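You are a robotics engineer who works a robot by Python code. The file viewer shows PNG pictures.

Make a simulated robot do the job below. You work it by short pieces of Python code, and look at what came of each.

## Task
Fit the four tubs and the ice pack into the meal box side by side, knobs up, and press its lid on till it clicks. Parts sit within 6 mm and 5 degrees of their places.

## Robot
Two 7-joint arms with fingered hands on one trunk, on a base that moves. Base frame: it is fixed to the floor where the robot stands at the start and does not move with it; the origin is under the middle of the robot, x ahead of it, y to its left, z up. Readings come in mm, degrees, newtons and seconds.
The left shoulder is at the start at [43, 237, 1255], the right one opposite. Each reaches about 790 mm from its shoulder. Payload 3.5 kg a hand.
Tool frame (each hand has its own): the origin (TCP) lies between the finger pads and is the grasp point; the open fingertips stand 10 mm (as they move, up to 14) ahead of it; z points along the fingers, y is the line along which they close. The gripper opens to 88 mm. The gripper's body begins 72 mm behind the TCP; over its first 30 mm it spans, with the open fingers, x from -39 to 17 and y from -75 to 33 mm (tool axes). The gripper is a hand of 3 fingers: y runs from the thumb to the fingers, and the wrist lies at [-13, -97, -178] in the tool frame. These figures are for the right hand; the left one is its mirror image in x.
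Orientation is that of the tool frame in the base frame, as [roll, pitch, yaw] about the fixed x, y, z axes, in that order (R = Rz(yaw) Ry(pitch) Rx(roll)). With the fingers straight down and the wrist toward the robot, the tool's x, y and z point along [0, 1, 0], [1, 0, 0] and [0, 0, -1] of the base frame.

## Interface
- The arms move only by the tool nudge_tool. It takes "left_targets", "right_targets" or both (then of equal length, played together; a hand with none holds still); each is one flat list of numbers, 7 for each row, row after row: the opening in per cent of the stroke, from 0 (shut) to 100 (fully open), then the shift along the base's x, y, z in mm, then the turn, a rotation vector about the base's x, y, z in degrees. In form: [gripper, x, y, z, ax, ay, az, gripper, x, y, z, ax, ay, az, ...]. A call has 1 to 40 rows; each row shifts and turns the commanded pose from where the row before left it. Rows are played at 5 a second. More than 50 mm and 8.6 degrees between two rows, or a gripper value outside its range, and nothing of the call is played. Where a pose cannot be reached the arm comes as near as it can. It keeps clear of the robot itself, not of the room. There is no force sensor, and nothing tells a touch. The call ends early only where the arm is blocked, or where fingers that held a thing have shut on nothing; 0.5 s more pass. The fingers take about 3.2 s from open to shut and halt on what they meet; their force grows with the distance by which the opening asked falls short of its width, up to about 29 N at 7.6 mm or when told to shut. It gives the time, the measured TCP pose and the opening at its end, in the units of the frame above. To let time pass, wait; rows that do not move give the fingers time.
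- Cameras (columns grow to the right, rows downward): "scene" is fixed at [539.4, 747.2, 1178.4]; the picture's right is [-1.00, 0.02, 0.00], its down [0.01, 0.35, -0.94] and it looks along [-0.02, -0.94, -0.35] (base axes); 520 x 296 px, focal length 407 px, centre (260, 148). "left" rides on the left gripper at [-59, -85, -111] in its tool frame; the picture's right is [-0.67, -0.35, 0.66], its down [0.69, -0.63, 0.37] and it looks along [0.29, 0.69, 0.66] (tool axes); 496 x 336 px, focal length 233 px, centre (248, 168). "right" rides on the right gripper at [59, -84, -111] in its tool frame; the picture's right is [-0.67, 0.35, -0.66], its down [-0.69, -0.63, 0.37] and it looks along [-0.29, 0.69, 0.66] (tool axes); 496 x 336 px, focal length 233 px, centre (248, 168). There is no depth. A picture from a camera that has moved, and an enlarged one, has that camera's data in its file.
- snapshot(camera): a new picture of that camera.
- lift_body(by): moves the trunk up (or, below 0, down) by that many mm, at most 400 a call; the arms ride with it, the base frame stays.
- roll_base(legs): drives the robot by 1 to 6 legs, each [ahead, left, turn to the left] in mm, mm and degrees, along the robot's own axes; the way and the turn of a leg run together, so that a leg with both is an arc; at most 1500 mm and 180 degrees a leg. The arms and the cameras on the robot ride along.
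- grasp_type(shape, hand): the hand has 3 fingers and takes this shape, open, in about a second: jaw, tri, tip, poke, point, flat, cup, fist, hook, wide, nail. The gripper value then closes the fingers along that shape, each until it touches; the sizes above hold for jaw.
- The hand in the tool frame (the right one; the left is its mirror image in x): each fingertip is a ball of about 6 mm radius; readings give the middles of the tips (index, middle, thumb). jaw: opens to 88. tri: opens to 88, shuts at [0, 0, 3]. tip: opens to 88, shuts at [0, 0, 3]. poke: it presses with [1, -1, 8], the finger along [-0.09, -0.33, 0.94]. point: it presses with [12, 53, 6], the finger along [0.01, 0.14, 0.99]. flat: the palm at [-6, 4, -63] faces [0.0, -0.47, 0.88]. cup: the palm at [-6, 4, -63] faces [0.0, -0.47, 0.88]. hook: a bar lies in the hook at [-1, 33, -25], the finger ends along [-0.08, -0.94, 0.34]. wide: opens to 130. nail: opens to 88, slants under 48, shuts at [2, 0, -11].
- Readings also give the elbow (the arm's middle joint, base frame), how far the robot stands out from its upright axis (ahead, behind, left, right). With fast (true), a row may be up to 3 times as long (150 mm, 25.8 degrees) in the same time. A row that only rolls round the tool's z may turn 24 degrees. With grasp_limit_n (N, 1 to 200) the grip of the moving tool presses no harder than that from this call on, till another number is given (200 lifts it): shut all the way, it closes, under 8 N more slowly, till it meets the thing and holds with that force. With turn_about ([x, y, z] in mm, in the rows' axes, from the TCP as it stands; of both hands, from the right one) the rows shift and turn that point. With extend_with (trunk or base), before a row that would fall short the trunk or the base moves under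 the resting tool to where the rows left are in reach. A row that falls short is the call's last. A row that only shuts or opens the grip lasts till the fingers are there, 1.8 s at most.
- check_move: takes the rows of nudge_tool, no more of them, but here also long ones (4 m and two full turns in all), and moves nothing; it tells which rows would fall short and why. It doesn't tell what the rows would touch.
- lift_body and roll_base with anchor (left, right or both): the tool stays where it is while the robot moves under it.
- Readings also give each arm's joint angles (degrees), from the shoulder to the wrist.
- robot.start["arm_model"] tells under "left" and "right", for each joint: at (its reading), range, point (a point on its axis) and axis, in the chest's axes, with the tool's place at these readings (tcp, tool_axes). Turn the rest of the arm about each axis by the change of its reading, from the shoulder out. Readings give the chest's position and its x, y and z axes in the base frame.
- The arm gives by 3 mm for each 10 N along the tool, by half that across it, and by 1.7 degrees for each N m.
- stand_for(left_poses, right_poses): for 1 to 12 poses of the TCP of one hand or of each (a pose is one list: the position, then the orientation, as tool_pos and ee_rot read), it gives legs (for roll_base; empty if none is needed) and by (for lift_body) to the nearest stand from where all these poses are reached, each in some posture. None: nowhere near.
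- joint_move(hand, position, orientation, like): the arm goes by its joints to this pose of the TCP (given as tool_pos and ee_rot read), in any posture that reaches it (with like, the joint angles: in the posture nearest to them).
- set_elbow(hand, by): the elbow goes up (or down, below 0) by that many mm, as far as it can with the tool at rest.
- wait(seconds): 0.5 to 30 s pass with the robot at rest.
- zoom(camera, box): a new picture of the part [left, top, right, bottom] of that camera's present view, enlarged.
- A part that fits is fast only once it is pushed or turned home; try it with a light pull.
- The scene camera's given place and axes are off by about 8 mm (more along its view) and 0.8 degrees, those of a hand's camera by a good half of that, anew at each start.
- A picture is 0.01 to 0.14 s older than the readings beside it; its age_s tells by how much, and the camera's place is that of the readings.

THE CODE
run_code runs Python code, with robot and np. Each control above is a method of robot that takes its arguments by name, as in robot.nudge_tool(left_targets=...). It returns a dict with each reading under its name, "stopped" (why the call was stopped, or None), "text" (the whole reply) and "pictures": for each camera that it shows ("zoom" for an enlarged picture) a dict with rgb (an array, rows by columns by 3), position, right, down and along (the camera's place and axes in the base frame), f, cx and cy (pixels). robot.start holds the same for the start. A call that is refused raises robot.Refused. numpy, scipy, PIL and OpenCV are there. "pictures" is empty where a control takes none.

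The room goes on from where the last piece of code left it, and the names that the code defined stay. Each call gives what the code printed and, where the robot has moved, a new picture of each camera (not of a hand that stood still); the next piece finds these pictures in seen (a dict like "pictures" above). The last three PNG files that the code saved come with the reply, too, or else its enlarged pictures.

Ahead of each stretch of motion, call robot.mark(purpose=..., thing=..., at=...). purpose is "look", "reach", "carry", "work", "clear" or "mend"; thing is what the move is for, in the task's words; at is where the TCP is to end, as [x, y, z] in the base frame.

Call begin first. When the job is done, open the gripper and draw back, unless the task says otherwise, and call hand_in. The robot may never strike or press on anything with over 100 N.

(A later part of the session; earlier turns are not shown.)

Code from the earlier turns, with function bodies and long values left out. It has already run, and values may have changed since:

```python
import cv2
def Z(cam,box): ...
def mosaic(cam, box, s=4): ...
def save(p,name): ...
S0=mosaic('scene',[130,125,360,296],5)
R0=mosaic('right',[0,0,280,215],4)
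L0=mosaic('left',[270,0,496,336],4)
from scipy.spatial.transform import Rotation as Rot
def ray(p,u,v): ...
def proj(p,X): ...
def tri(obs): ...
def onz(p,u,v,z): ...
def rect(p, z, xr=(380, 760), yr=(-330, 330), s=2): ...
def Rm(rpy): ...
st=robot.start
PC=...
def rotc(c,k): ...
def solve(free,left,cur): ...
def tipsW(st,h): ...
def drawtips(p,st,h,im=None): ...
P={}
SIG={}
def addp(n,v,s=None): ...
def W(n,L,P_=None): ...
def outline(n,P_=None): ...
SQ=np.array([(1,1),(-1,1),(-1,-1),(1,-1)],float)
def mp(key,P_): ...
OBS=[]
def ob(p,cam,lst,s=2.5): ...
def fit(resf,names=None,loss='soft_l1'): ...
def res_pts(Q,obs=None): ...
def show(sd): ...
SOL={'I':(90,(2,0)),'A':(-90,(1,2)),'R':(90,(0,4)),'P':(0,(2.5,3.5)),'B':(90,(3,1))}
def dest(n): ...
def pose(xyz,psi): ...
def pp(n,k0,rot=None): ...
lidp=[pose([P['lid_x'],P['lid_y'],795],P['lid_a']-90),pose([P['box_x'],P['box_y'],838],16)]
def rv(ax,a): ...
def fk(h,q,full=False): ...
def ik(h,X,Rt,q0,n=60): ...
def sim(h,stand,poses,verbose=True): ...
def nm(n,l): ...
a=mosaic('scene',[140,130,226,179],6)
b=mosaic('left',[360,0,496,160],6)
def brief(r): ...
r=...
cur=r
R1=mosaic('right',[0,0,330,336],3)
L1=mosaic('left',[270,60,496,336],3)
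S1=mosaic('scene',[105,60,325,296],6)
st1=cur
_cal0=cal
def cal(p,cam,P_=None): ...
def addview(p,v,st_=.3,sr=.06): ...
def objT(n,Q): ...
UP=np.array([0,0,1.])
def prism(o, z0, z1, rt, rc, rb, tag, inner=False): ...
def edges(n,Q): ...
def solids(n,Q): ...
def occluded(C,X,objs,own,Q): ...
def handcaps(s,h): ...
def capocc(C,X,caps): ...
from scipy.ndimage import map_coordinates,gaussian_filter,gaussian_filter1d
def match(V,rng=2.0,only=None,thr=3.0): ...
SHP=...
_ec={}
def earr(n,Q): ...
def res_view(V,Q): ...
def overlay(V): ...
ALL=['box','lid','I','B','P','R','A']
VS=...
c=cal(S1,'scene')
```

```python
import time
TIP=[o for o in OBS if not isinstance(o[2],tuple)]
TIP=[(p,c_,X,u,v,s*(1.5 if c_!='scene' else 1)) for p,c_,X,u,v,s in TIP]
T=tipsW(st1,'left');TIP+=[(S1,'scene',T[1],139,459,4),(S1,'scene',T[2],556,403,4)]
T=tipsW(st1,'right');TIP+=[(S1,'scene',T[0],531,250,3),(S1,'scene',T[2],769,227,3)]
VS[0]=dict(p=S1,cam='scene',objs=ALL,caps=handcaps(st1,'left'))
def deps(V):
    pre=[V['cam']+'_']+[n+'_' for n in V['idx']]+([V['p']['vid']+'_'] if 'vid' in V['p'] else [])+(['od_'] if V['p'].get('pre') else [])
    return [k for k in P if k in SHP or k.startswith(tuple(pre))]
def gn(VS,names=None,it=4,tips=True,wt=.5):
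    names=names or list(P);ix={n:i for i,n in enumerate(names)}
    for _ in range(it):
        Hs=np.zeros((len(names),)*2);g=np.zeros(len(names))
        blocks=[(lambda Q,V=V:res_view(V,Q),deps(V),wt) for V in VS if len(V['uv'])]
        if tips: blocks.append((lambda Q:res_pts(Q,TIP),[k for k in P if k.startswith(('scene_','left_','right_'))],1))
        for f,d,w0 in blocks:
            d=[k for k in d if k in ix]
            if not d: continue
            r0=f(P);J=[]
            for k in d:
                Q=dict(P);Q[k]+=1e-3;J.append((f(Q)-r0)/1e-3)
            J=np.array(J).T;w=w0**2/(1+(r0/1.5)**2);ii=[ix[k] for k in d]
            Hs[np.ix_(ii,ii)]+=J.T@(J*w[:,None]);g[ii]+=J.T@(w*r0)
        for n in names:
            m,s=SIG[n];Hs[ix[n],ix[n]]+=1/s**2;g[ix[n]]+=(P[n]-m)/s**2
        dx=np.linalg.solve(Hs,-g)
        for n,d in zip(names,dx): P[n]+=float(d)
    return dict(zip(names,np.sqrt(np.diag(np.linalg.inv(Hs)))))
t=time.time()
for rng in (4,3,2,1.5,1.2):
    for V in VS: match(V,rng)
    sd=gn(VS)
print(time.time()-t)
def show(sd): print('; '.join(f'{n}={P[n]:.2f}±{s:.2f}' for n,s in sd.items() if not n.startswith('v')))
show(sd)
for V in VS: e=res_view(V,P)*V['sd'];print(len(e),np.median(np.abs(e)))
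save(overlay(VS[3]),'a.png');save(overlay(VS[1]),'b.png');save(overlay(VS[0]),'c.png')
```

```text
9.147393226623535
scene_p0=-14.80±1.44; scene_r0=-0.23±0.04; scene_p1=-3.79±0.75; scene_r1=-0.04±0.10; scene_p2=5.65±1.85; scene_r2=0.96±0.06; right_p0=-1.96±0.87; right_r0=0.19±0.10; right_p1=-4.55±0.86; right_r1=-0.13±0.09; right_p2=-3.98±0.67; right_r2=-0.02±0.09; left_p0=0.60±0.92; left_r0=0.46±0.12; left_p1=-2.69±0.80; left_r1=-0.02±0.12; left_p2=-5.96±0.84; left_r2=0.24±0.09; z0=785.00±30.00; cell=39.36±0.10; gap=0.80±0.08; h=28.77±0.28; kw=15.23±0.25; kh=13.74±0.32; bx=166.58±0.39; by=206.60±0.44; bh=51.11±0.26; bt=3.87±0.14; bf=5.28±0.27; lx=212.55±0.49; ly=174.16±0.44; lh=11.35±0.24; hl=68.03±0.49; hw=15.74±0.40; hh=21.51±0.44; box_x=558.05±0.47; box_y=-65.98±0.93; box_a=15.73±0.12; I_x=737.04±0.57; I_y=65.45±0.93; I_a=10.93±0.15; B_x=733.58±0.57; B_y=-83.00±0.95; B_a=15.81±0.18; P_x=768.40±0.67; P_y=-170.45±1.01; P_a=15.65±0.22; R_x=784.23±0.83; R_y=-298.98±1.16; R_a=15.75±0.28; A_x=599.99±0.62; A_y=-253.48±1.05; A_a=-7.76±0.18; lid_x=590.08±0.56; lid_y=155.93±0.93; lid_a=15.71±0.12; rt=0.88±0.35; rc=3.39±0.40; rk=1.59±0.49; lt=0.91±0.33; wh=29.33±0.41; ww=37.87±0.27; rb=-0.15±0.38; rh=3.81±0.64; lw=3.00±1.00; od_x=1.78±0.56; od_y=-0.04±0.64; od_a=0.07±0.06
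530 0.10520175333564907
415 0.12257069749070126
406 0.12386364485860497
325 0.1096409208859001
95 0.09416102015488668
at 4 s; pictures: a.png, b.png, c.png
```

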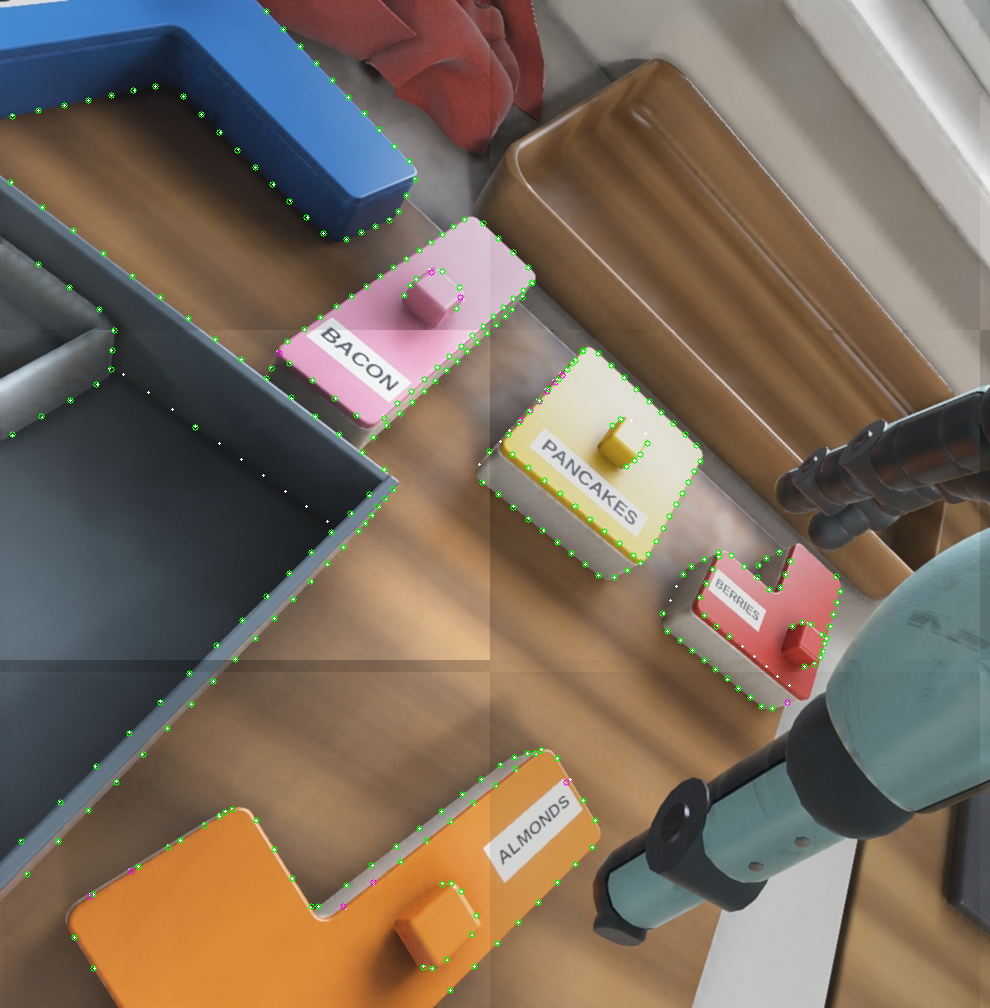

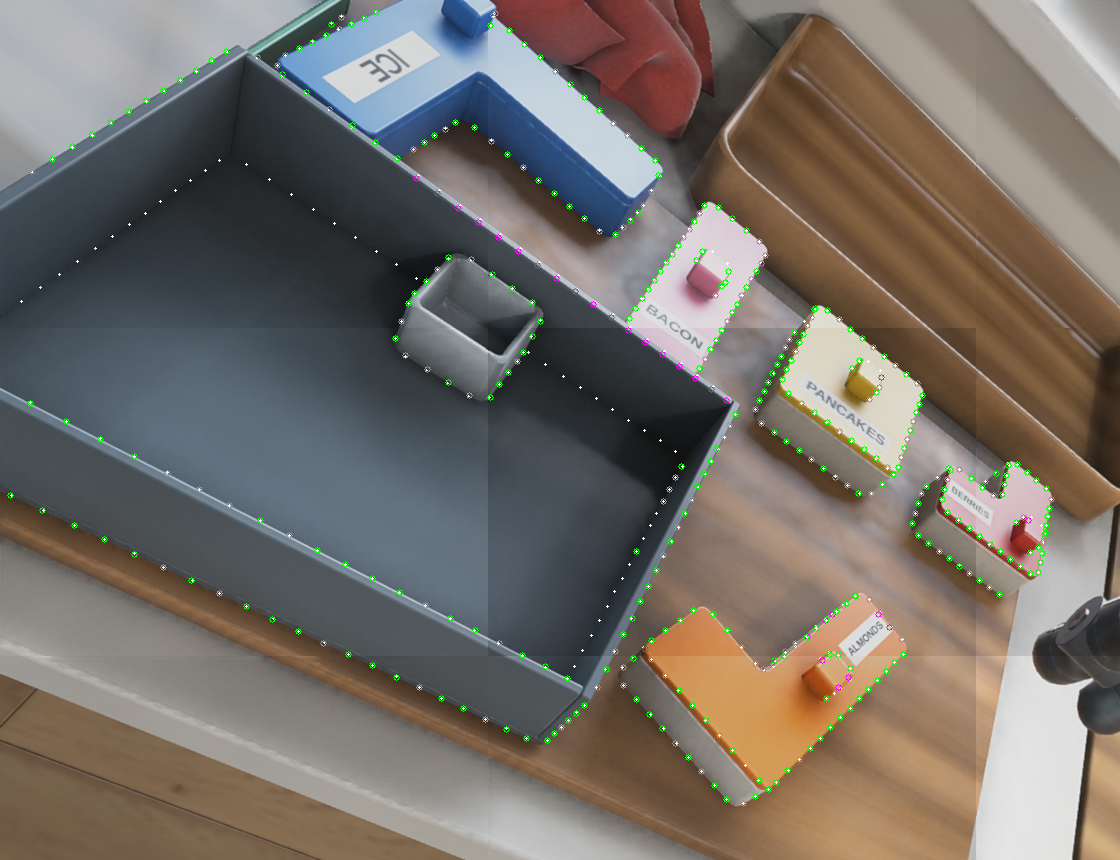

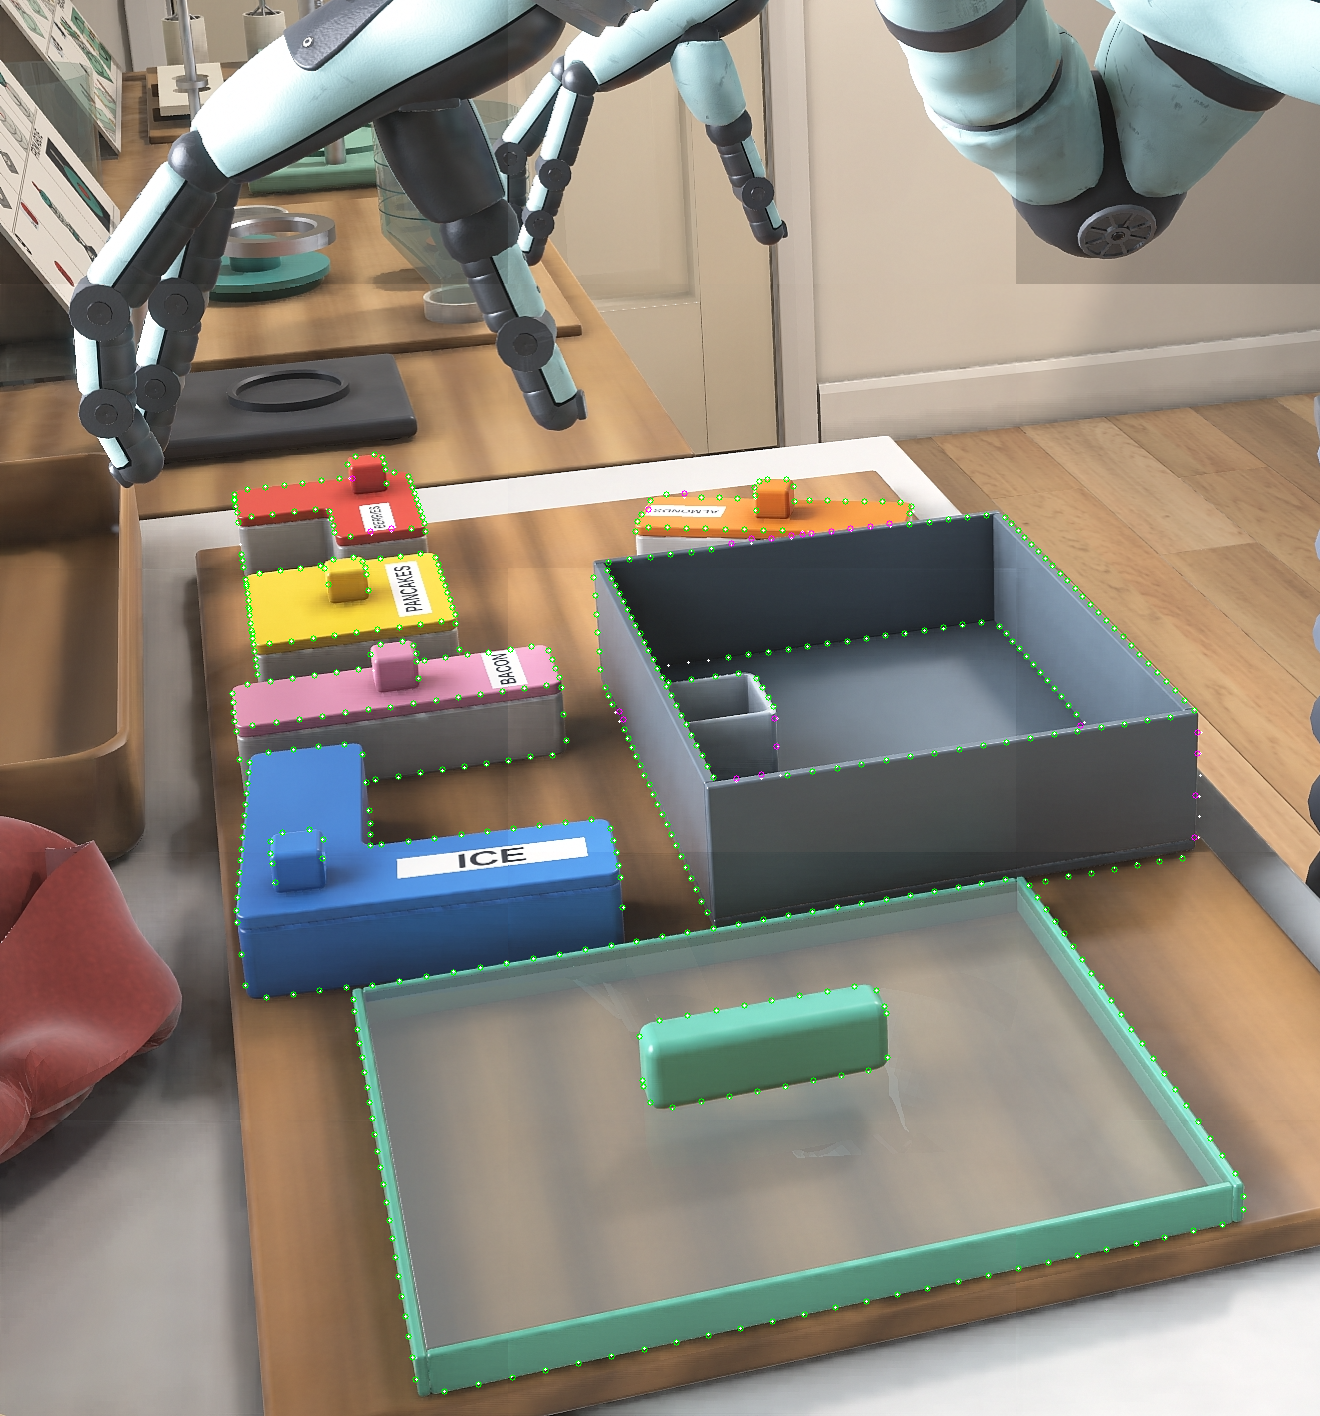

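```python
def deps(V):
    pre=[V['cam']+'_']+[n+'_' for n in V['idx']]+([V['p']['vid']+'_'] if 'vid' in V['p'] else [])+(['od_'] if V['p'].get('pre') else [])
    return [k for k in P if k in SHP or k=='z0' or k.startswith(tuple(pre))]
for n in P: P[n]=SIG[n][0]
r,sd=fit(res_pts,names=[n for n in P if not n.startswith(('v','od_'))])
P['lt']=4;P['kw']=15;P['hh']=21
for rng,fixl in ((3.5,1),(3,1),(2,1),(2,0),(1.5,0),(1.2,0)):
    for V in VS: match(V,rng)
    sd=gn(VS,[n for n in P if not(fixl and n in('lt','bt','rb'))])
show(sd)
for V in VS: e=res_view(V,P)*V['sd'];print(len(e),np.median(np.abs(e)))
print((res_pts(P,TIP).reshape(-1,2)*np.array([o[5] for o in TIP])[:,None]).round(1).tolist())
save(overlay(VS[3]),'a.png');save(overlay(VS[0]),'c.png')
```

```text
scene_p0=-13.09±1.31; scene_r0=-0.23±0.04; scene_p1=4.34±0.65; scene_r1=-0.18±0.09; scene_p2=-3.37±1.75; scene_r2=0.95±0.05; right_p0=-3.79±0.77; right_r0=0.28±0.10; right_p1=-0.42±0.87; right_r1=-0.13±0.09; right_p2=1.12±0.65; right_r2=-0.09±0.08; left_p0=2.49±0.86; left_r0=0.40±0.11; left_p1=-0.95±0.73; left_r1=-0.08±0.12; left_p2=-1.64±0.67; left_r2=0.15±0.09; z0=774.20±0.79; cell=39.98±0.11; gap=0.87±0.08; h=29.55±0.29; kw=15.45±0.25; kh=13.77±0.32; bx=169.05±0.43; by=209.61±0.49; bh=52.04±0.28; bt=3.86±0.14; bf=5.47±0.27; lx=215.85±0.54; ly=176.85±0.48; lh=11.58±0.26; hl=68.75±0.60; hw=15.75±0.41; hh=21.61±0.50; box_x=558.91±0.42; box_y=-67.31±0.85; box_a=15.86±0.11; I_x=740.47±0.56; I_y=66.50±0.79; I_a=11.05±0.14; B_x=737.32±0.61; B_y=-84.20±0.85; B_a=15.97±0.17; P_x=772.81±0.74; P_y=-173.02±0.95; P_a=15.82±0.22; R_x=789.17±0.91; R_y=-303.49±1.15; R_a=15.84±0.26; A_x=601.82±0.61; A_y=-257.60±1.07; A_a=-7.71±0.17; lid_x=590.94±0.48; lid_y=158.09±0.79; lid_a=15.84±0.11; rt=1.27±0.36; rc=3.30±0.39; rk=1.62±0.49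; lt=5.44±0.34; wh=29.77±0.41; ww=38.38±0.28; rb=-0.21±0.38; rh=3.01±0.91; lw=3.00±1.00; od_x=-0.90±0.59; od_y=-0.52±0.63; od_a=0.07±0.06
523 0.097394932448708
420 0.11768951841120656
414 0.13673582984977395
337 0.1159338446859881
95 0.09810666039064776
[[-1.3, 0.2], [0.9, -4.4], [-0.2, 4.1], [1.5, -1.0], [0.0, -1.7], [0.6, -1.9], [14.6, 6.3], [2.3, 2.9], [5.8, 1.1], [-8.7, -4.9], [-2.0, 0.9], [0.8, -0.5], [-0.6, 5.2], [3.3, 3.0]]
at 4 s; pictures: a.png, c.png
```

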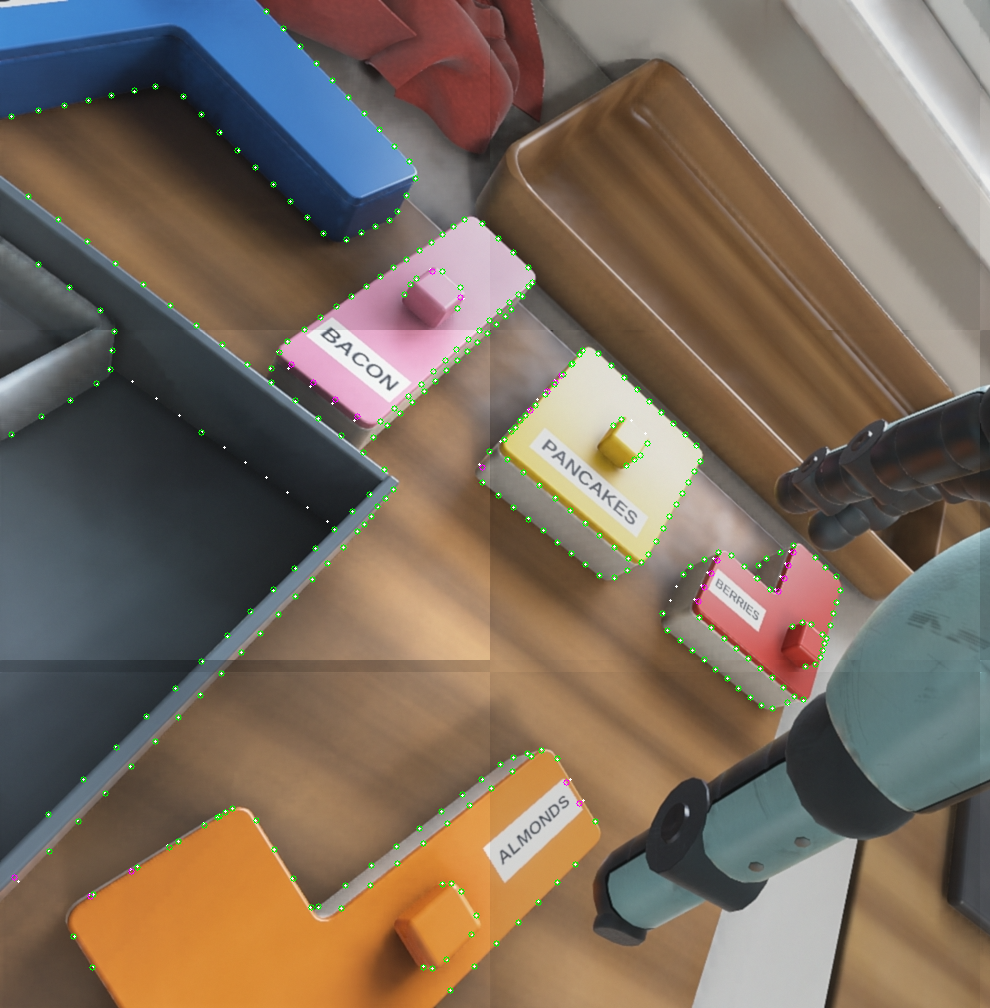

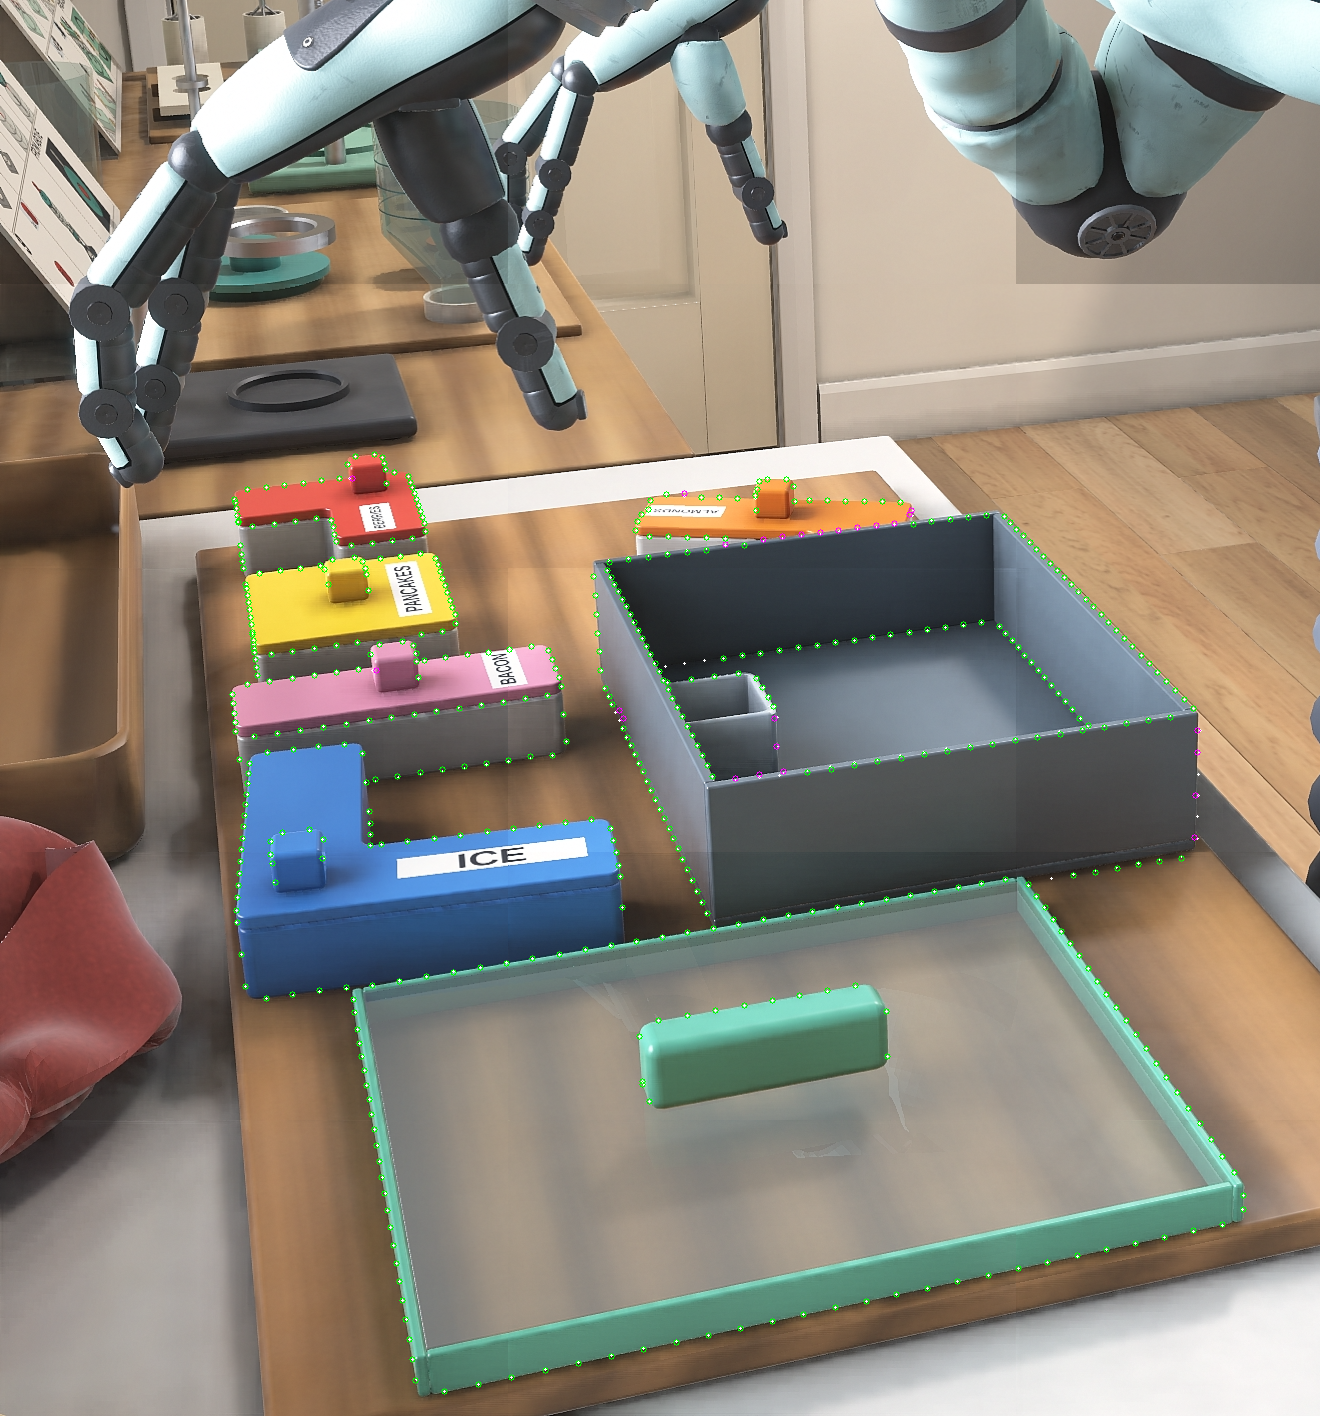

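```python
from scipy.interpolate import PchipInterpolator
from scipy.spatial.transform import Slerp
GR={'left':100.,'right':100.}
def Rh(psi,tilt=0):
    # tool rotation: heading psi of the closing line; tilt about tool x
    return Rm([180,0,90+psi])@rv([1,0,0],np.radians(tilt))
def now(h): return np.array(cur[h+'_tool_pos'],float),Rm(cur[h+'_ee_rot'])
def rounded(pts,rad):
    pts=[np.array(p,float) for p in pts];out=[pts[0]]
    for i in range(1,len(pts)-1):
        a,b,c=pts[i-1:i+2];la,lc=np.linalg.norm(a-b),np.linalg.norm(c-b)
        r_=rad[i-1] if hasattr(rad,'__len__') else rad
        p0=b+(a-b)/la*min(r_,la*(.5 if i>1 else 1));p2=b+(c-b)/lc*min(r_,lc*(.5 if i<len(pts)-2 else 1))
        out+=[(1-t)**2*p0+2*t*(1-t)*b+t*t*p2 for t in np.linspace(0,1,12)]
    out.append(pts[-1]);return np.array(out)
def plan(h,way,R1=None,g=None,step=35,rad=25,rot=(0,1),gspan=(0,1),nmin=1,start=None):
    X0,R0_=start or now(h);R1=R0_ if R1 is None else R1;g0=GR[h];g=g0 if g is None else g
    C=rounded([X0]+list(way),rad);s=np.r_[0,np.cumsum(np.linalg.norm(np.diff(C,axis=0),axis=1))];L=max(s[-1],1e-6)
    w=Rot.from_matrix(R1@R0_.T).as_rotvec()*180/np.pi
    for n in range(nmin,41):
        t=np.linspace(0,1,n+1);u=.25*t+.75*(3*t*t-2*t**3)
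        X=np.stack([np.interp(u*L,s,C[:,i]) for i in range(3)],1)
        a=np.clip((u-rot[0])/(rot[1]-rot[0]),0,1);gg=g0+(g-g0)*np.clip((t-gspan[0])/(gspan[1]-gspan[0]),0,1)
        if np.linalg.norm(np.diff(X,axis=0),axis=1).max()<=step and np.diff(a).max()*np.linalg.norm(w)<=8.3 and np.abs(np.diff(gg)).max()<=7: break
    return [[gg[i+1],*(X[i+1]-X[i]),*(w*(a[i+1]-a[i]))] for i in range(n)]
def flat(rows): return [round(float(v),3) for r in rows for v in r]
def run(left=None,right=None,**kw):
    global cur
    a={}
    if left and right:
        n=max(len(left),len(right));left=left+[[left[-1][0],0,0,0,0,0,0]]*(n-len(left));right=right+[[right[-1][0],0,0,0,0,0,0]]*(n-len(right))
    if left: a['left_targets']=flat(left);GR['left']=left[-1][0]
    if right: a['right_targets']=flat(right);GR['right']=right[-1][0]
    r=robot.nudge_tool(**a,**kw);cur={**cur,**r}
    print('stopped',r['stopped'],'t',r['clock'],'chest',r.get('chest position'))
    for h in ('left','right'):
        if h+'_targets' in a: print(h,*[r.get(h+k) for k in ('_tool_pos','_ee_rot','_finger_gap','_fingertips','_joint angles','_elbow')])
    extra=[l for l in r['text'].split('\n') if l.split(':')[0] not in r]
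    if extra: print(extra)
    return r
def chk(h,rows): print(robot.check_move(**{h+'_targets':flat(rows)})['text'])
def gpos(n,h,R,zb=8.5):
    # TCP that puts the knob between the three tips, ball centres zb over the tub
    return np.array([P[n+'_x'],P[n+'_y'],P['z0']+P['h']+zb])-R@[-2 if h=='right' else 1.6,0,3]
Rg=Rh(P['R_a']);Xg=gpos('R','right',Rg);print(Xg)
rows=plan('right',[Xg+[-15,5,75],Xg+[0,0,28]],Rg,g=32,rad=45);print(len(rows));chk('right',rows)
robot.mark(purpose='reach',thing='berries tub',at=Xg.round(1).tolist())
r=run(right=rows)
```

```text
[ 788.62 -301.57  815.25]
10
every row is in reach
right fingertips at the last pose, as now bent (base frame): [[835.0, -284.0, 842.0], [840.0, -297.0, 841.0], [741.0, -315.0, 843.0]]
stopped None t 7.1 chest [206.7, -66.3, 1142.9]
right [789.1, -301.2, 842.8] [-179.6, -0.3, 105.9] 27.7 [[5.5, 20.2, 2.3], [-9.9, 19.7, 3.7], [0.1, -21.0, 2.8]] [25.6, 32.6, 6.4, 100.9, 61.6, -98.4, 34.2] [446.6, -416.9, 907.1]
at 7 s; pictures: scene, right
```

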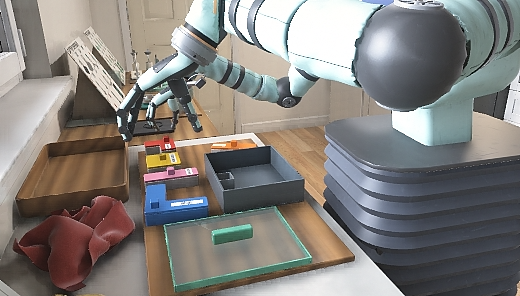

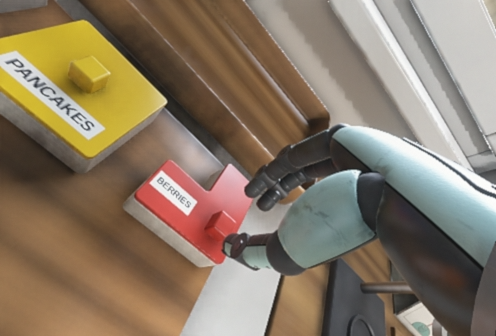

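```python
st2=dict(cur)
R2=mosaic('right',[0,0,330,300],3);addview(R2,'vR2')
S2=Z('scene',[125,100,125+520/6,100+296/6])
V=dict(p=R2,cam='right',objs=ALL,caps=handcaps(st2,'right'));VS.append(V)
for rng in (2.5,1.5,1.2):
    match(V,rng);sd=gn(VS)
show(sd)
def up(p,k):
    q=dict(p);q.update(rgb=cv2.resize(p['rgb'],None,fx=k,fy=k,interpolation=cv2.INTER_CUBIC),f=p['f']*k,cx=p['cx']*k,cy=p['cy']*k);return q
save(drawtips(cal(R2,'right'),st2,'right',overlay(V)),'a.png')
c=up(cal(S2,'scene'),2.5);save(drawtips(c,st2,'right'),'b.png');print(proj(c,tipsW(st2,'right')),proj(cal(R2,'right'),tipsW(st2,'right')))
```

```text
scene_p0=-12.97±1.18; scene_r0=-0.23±0.04; scene_p1=4.38±0.64; scene_r1=-0.19±0.08; scene_p2=-3.22±1.45; scene_r2=0.94±0.05; right_p0=-3.46±0.68; right_r0=0.29±0.09; right_p1=-0.40±0.82; right_r1=-0.18±0.08; right_p2=1.11±0.64; right_r2=-0.11±0.08; left_p0=2.47±0.85; left_r0=0.40±0.11; left_p1=-0.81±0.72; left_r1=-0.09±0.12; left_p2=-1.64±0.66; left_r2=0.14±0.09; z0=774.28±0.68; cell=39.98±0.09; gap=0.88±0.08; h=29.53±0.28; kw=15.46±0.25; kh=13.70±0.31; bx=169.06±0.35; by=209.69±0.40; bh=51.98±0.27; bt=3.87±0.13; bf=5.46±0.27; lx=215.78±0.44; ly=176.78±0.41; lh=11.60±0.26; hl=68.73±0.59; hw=15.74±0.41; hh=21.59±0.50; box_x=558.88±0.42; box_y=-67.23±0.82; box_a=15.89±0.10; I_x=740.35±0.49; I_y=66.66±0.75; I_a=11.06±0.13; B_x=737.25±0.53; B_y=-84.04±0.79; B_a=16.00±0.17; P_x=772.75±0.61; P_y=-172.82±0.84; P_a=15.86±0.18; R_x=789.09±0.75; R_y=-303.22±0.96; R_a=15.85±0.20; A_x=601.86±0.57; A_y=-257.54±0.94; A_a=-7.67±0.16; lid_x=590.85±0.47; lid_y=158.16±0.77; lid_a=15.85±0.10; rt=1.21±0.34; rc=3.31±0.36; rk=1.61±0.48; lt=5.41±0.33; wh=29.78±0.41; ww=38.37±0.27; rb=-0.19±0.37; rh=3.02±0.91; lw=3.00±1.00; od_x=-0.87±0.55; od_y=-0.53±0.61; od_a=0.07±0.06
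[[488.14 454.47]
 [485.78 436.98]
 [718.85 422.51]] [[751.46 561.71]
 [789.79 607.71]
 [695.46 726.47]]
at 7 s; pictures: a.png, b.png
```

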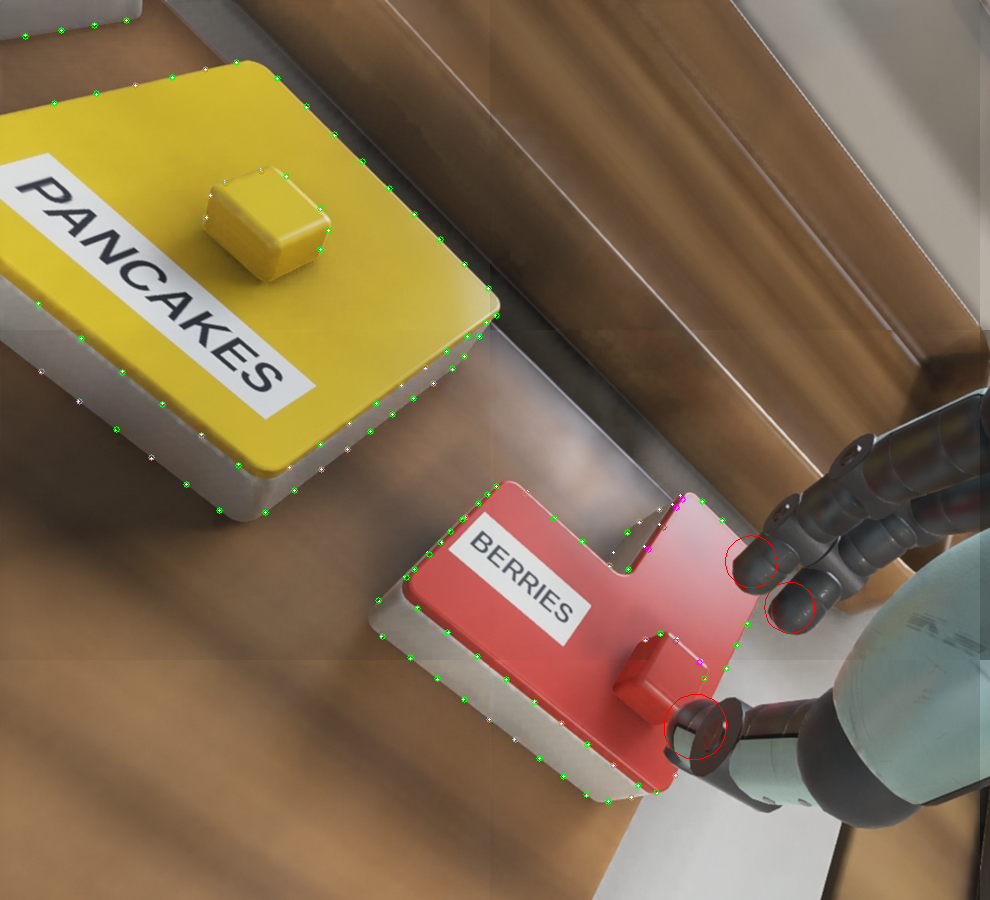

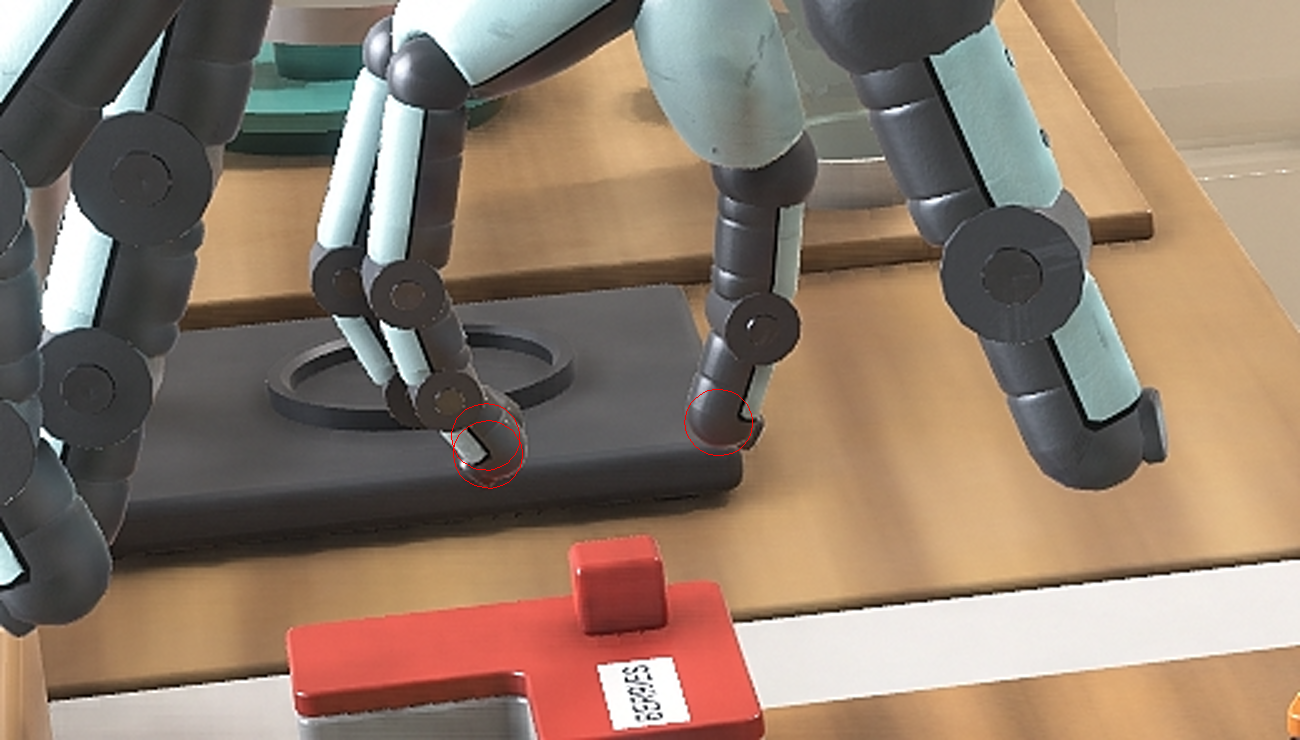

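```python
Rg=Rh(P['R_a'],7);Xg=gpos('R','right',Rg,9.1);print(Xg)
r=run(right=plan('right',[Xg],Rg,g=26,step=10))
def look(h,cam_box=None):
    s=dict(cur);X,R=now(h)
    u,v=proj(cal(robot.start['pictures']['scene'],'scene'),X)[0]
    S=Z('scene',[u-520/12,v-296/12,u+520/12,v+296/12]);c=up(cal(S,'scene'),2.5);save(drawtips(c,s,h),'b.png')
    return S
S=look('right')
z=Z('right',[170,165,294,249]);c=up(cal(z,'right'),2);save(drawtips(c,cur,'right'),'a.png')
Ro,to=objT('R',P);print((tipsW(cur,'right')-to)@Ro)
```

```text
[ 788.9  -301.19  815.89]
stopped None t 8.4 chest [206.8, -66.2, 1142.7]
right [789.0, -301.6, 816.4] [-173.2, 0.1, 105.9] 22.4 [[5.2, 14.1, 2.9], [-8.8, 16.2, 2.8], [2.2, -13.4, 1.3]] [28.0, 31.6, 4.6, 94.7, 62.1, -101.9, 34.3] [458.0, -406.9, 908.7]
[[ 14.01   6.78  37.56]
 [ 16.12  -7.21  37.43]
 [-13.11   3.77  42.41]]
at 8 s; pictures: scene, right, b.png, a.png
```

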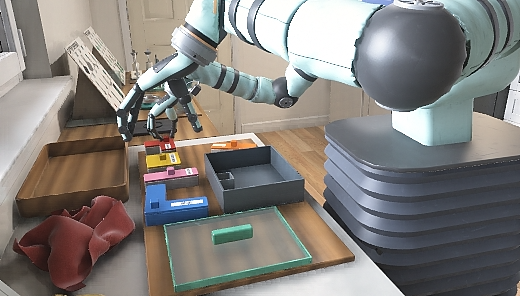

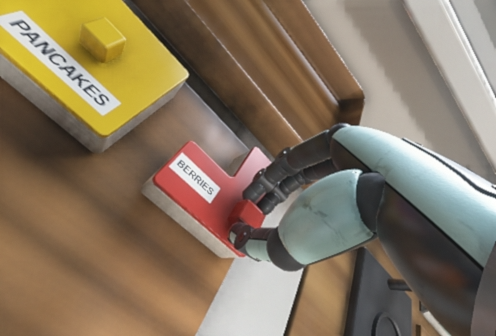

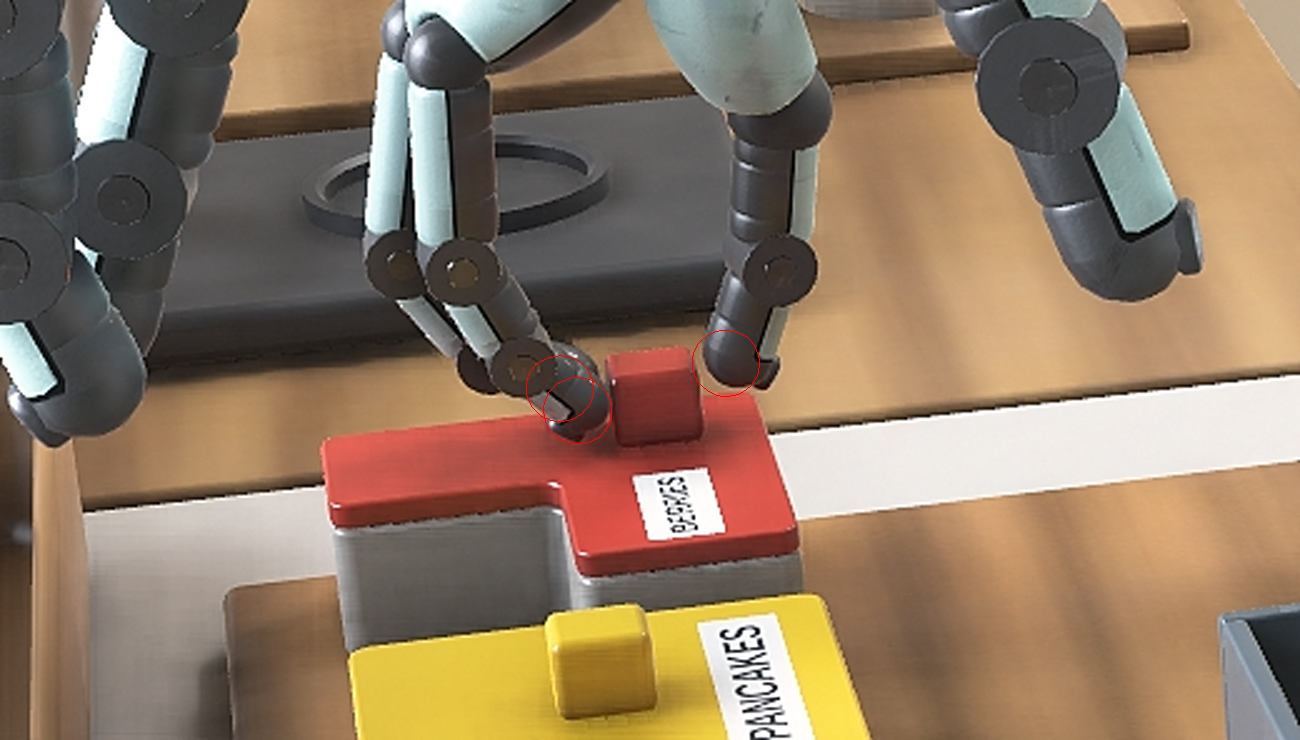

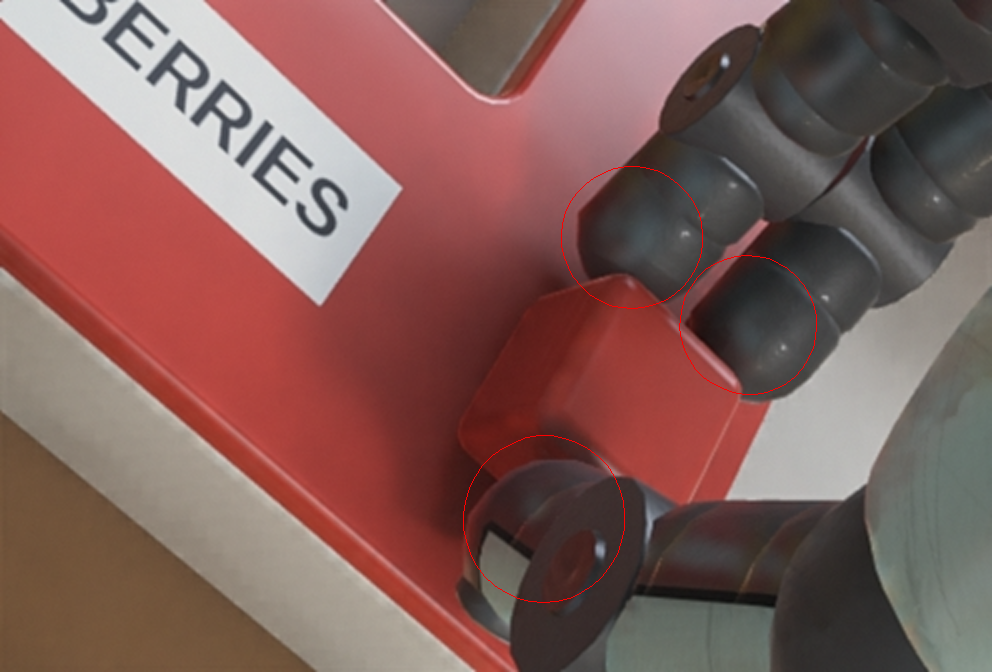

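```python
r=robot.snapshot(camera='right');print(r['text'])
def newview(h,name,objs,box=None,s=3,st_=.3,sr=.06):
    box=box or ([0,0,330,336] if h=='right' else [166,0,496,336])
    p=mosaic(h,box,s);addview(p,name,st_,sr)
    return dict(p=p,cam=h,objs=list(objs),caps=handcaps(cur,'right')+handcaps(cur,'left'),st=dict(cur))
def newobj(n,src,sp=5,sa=5,z=False):
    for k,s in (('x',sp),('y',sp),('a',sa)): addp(f'{n}_{k}',P[f'{src}_{k}'],s)
    if z:
        addp(n+'_z',P.get(src+'_z',0),sp);addp(n+'_u',P.get(src+'_u',0),sa);addp(n+'_v',P.get(src+'_v',0),sa)
def pn(*pre): return [k for k in P if k.startswith(tuple(p+'_' for p in pre))]
newobj('R1','R')
V=newview('right','vR3',['P','R1'])
for rng in (2.5,1.5,1.2):
    match(V,rng);sd=gn([V],pn('R1','vR3'),tips=False)
show(sd);print(P['R_x'],P['R_y'],P['R_a'],[round(P[k],2) for k in pn('vR3')])
```

```text
taken
R1_x=789.20±0.26; R1_y=-303.01±0.23; R1_a=15.90±0.30
789.0922011636551 -303.21605158824497 15.845718970099146 [-0.38, -0.02, -0.15, 0.03, 0.06, 0.01]
at 8 s; pictures: 157_zoom.png, 158_zoom.png, 159_zoom.png
```

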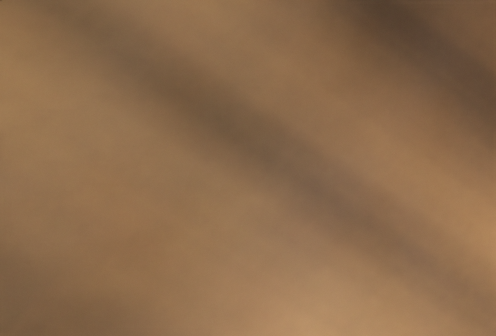

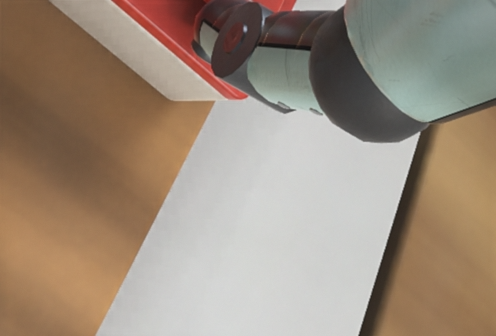

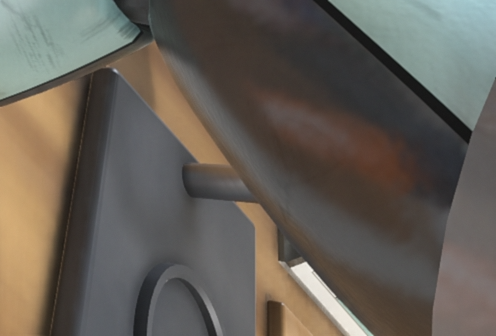

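```python
X,R=now('right')
rows=plan('right',[X+[0,0,-2]],Rh(P['R_a'],4))+[[0,0,0,0,0,0,0]]
r=run(right=rows,grasp_limit_n=20)
S=look('right')
def tipzoom(h):
    z=Z(h,[170,165,294,249] if h=='right' else [202,165,326,249]);c=up(cal(z,h),2);save(drawtips(c,cur,h),'a.png')
tipzoom('right')
Ro,to=objT('R',P);print((tipsW(cur,'right')-to)@Ro)
```

```text
stopped None t 9.8 chest [206.7, -66.2, 1142.7]
right [788.2, -301.9, 814.9] [-175.9, -0.1, 106.0] 11.2 [[5.8, 10.7, 2.9], [-10.5, 11.7, 2.6], [-0.3, -11.4, 2.3]] [26.1, 31.3, 5.1, 96.3, 60.2, -97.9, 32.5] [448.9, -409.5, 905.2]
[[  9.95   7.34  36.97]
 [ 11.01  -8.95  37.17]
 [-12.03   1.18  39.14]]
at 10 s; pictures: scene, right, b.png, a.png
```

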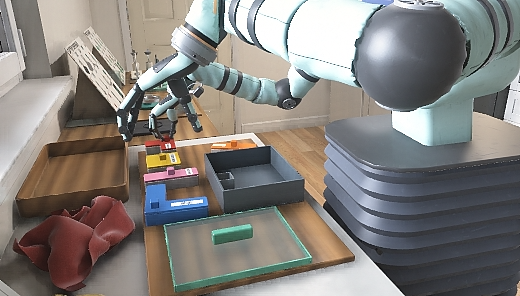

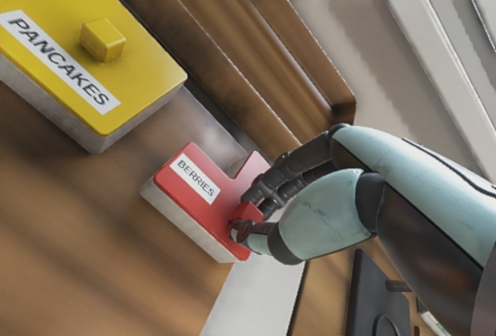

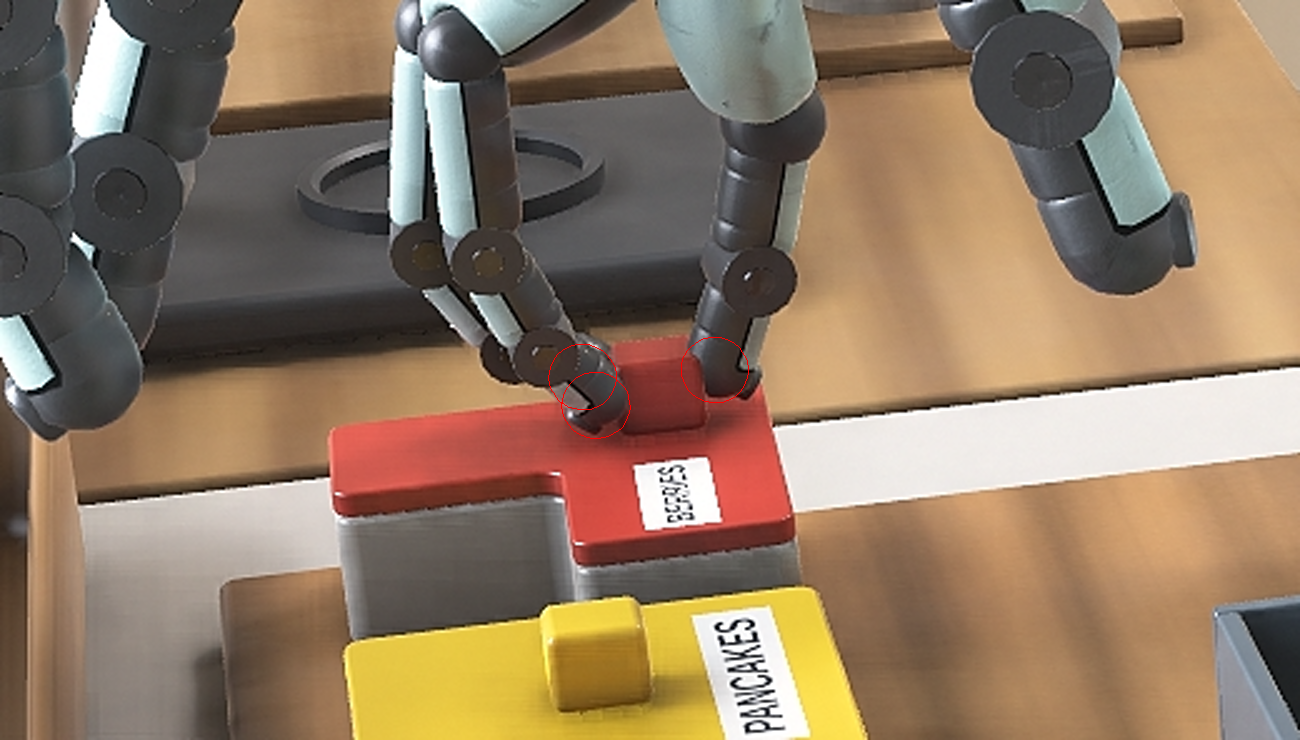

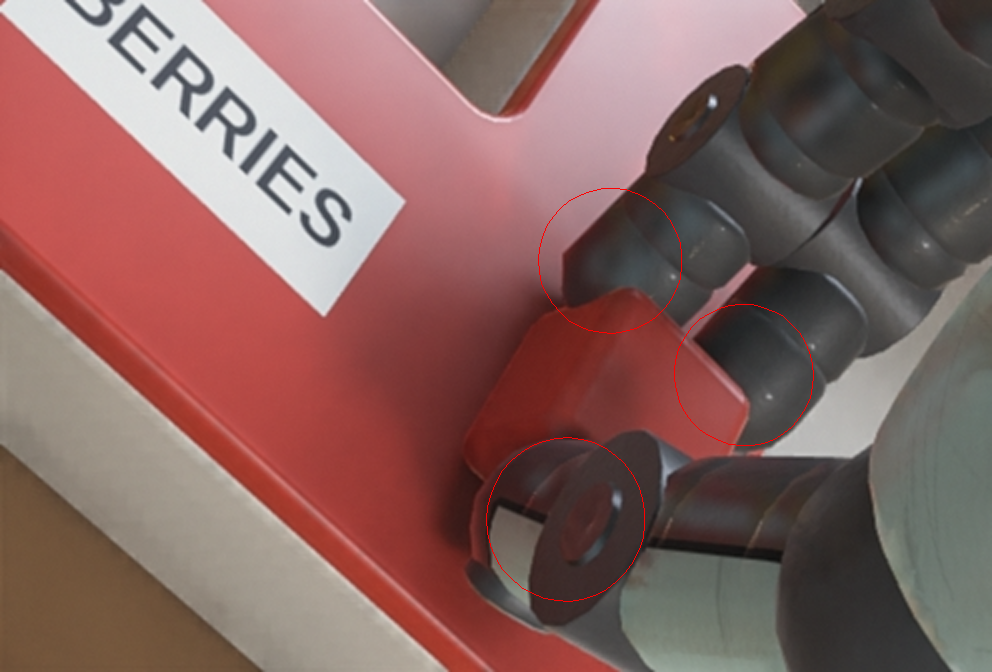

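```python
def target(n,off=(0,0),dz=0,box='box',rot=None,da=0):
    k,(r_,c_)=SOL[n[0]];k=k if rot is None else rot
    Rb,tb=objT(box,P)
    return Rb@rv([0,0,1],np.radians(k+da)),tb+Rb@[(1.5-r_)*40+off[0],(2-c_)*40+off[1],5+dz]
def toolfor(h,n,Rt,tt):
    # tool pose that brings held object n to (Rt,tt)
    X,R=now(h);Ro,to=objT(n,P);D=Rt@Ro.T
    return tt+D@(X-to),D@R
X,R=now('right')
Xe,Re=toolfor('right','R',*target('R'))
rows=plan('right',[X+[0,0,85],Xe+[0,0,85],Xe+[0,0,58]],Re,rad=[40,27],rot=(.12,.95));print(len(rows));chk('right',rows)
robot.mark(purpose='carry',thing='berries tub',at=Xe.round(1).tolist())
r=run(right=rows)
```

```text
18
every row is in reach
right fingertips at the last pose, as now bent (base frame): [[631.0, -119.0, 874.0], [645.0, -114.0, 874.0], [641.0, -139.0, 877.0]]
stopped None t 13.9 chest [206.7, -65.9, 1142.8]
right [639.6, -125.8, 877.7] [-176.0, 0.0, -164.2] 9.5 [[5.5, 10.2, 2.8], [-8.9, 9.9, 3.0], [-5.8, -8.6, 0.6]] [36.3, 31.3, -13.3, 109.7, 117.3, -127.9, 0.1] [491.7, -382.8, 926.3]
at 14 s; pictures: scene, right
```

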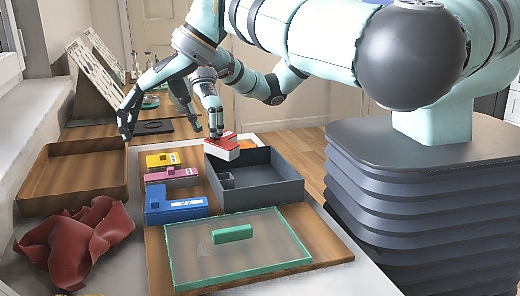

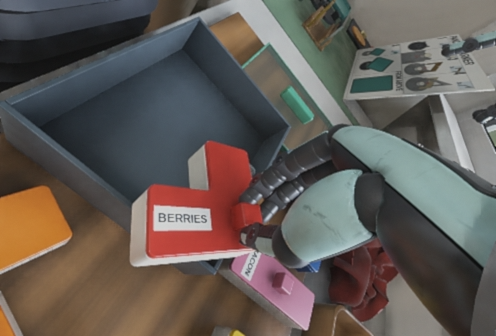

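```python
V4=newview('right','vR4',['box','lid','I','B','P','A']);save(V4['p'],'c.png')
S4=mosaic('scene',[170,100,310,215],6);save(drawtips(cal(S4,'scene'),cur,'right'),'b.png');tipzoom('right')
```

```text
at 14 s; pictures: c.png, b.png, a.png
```

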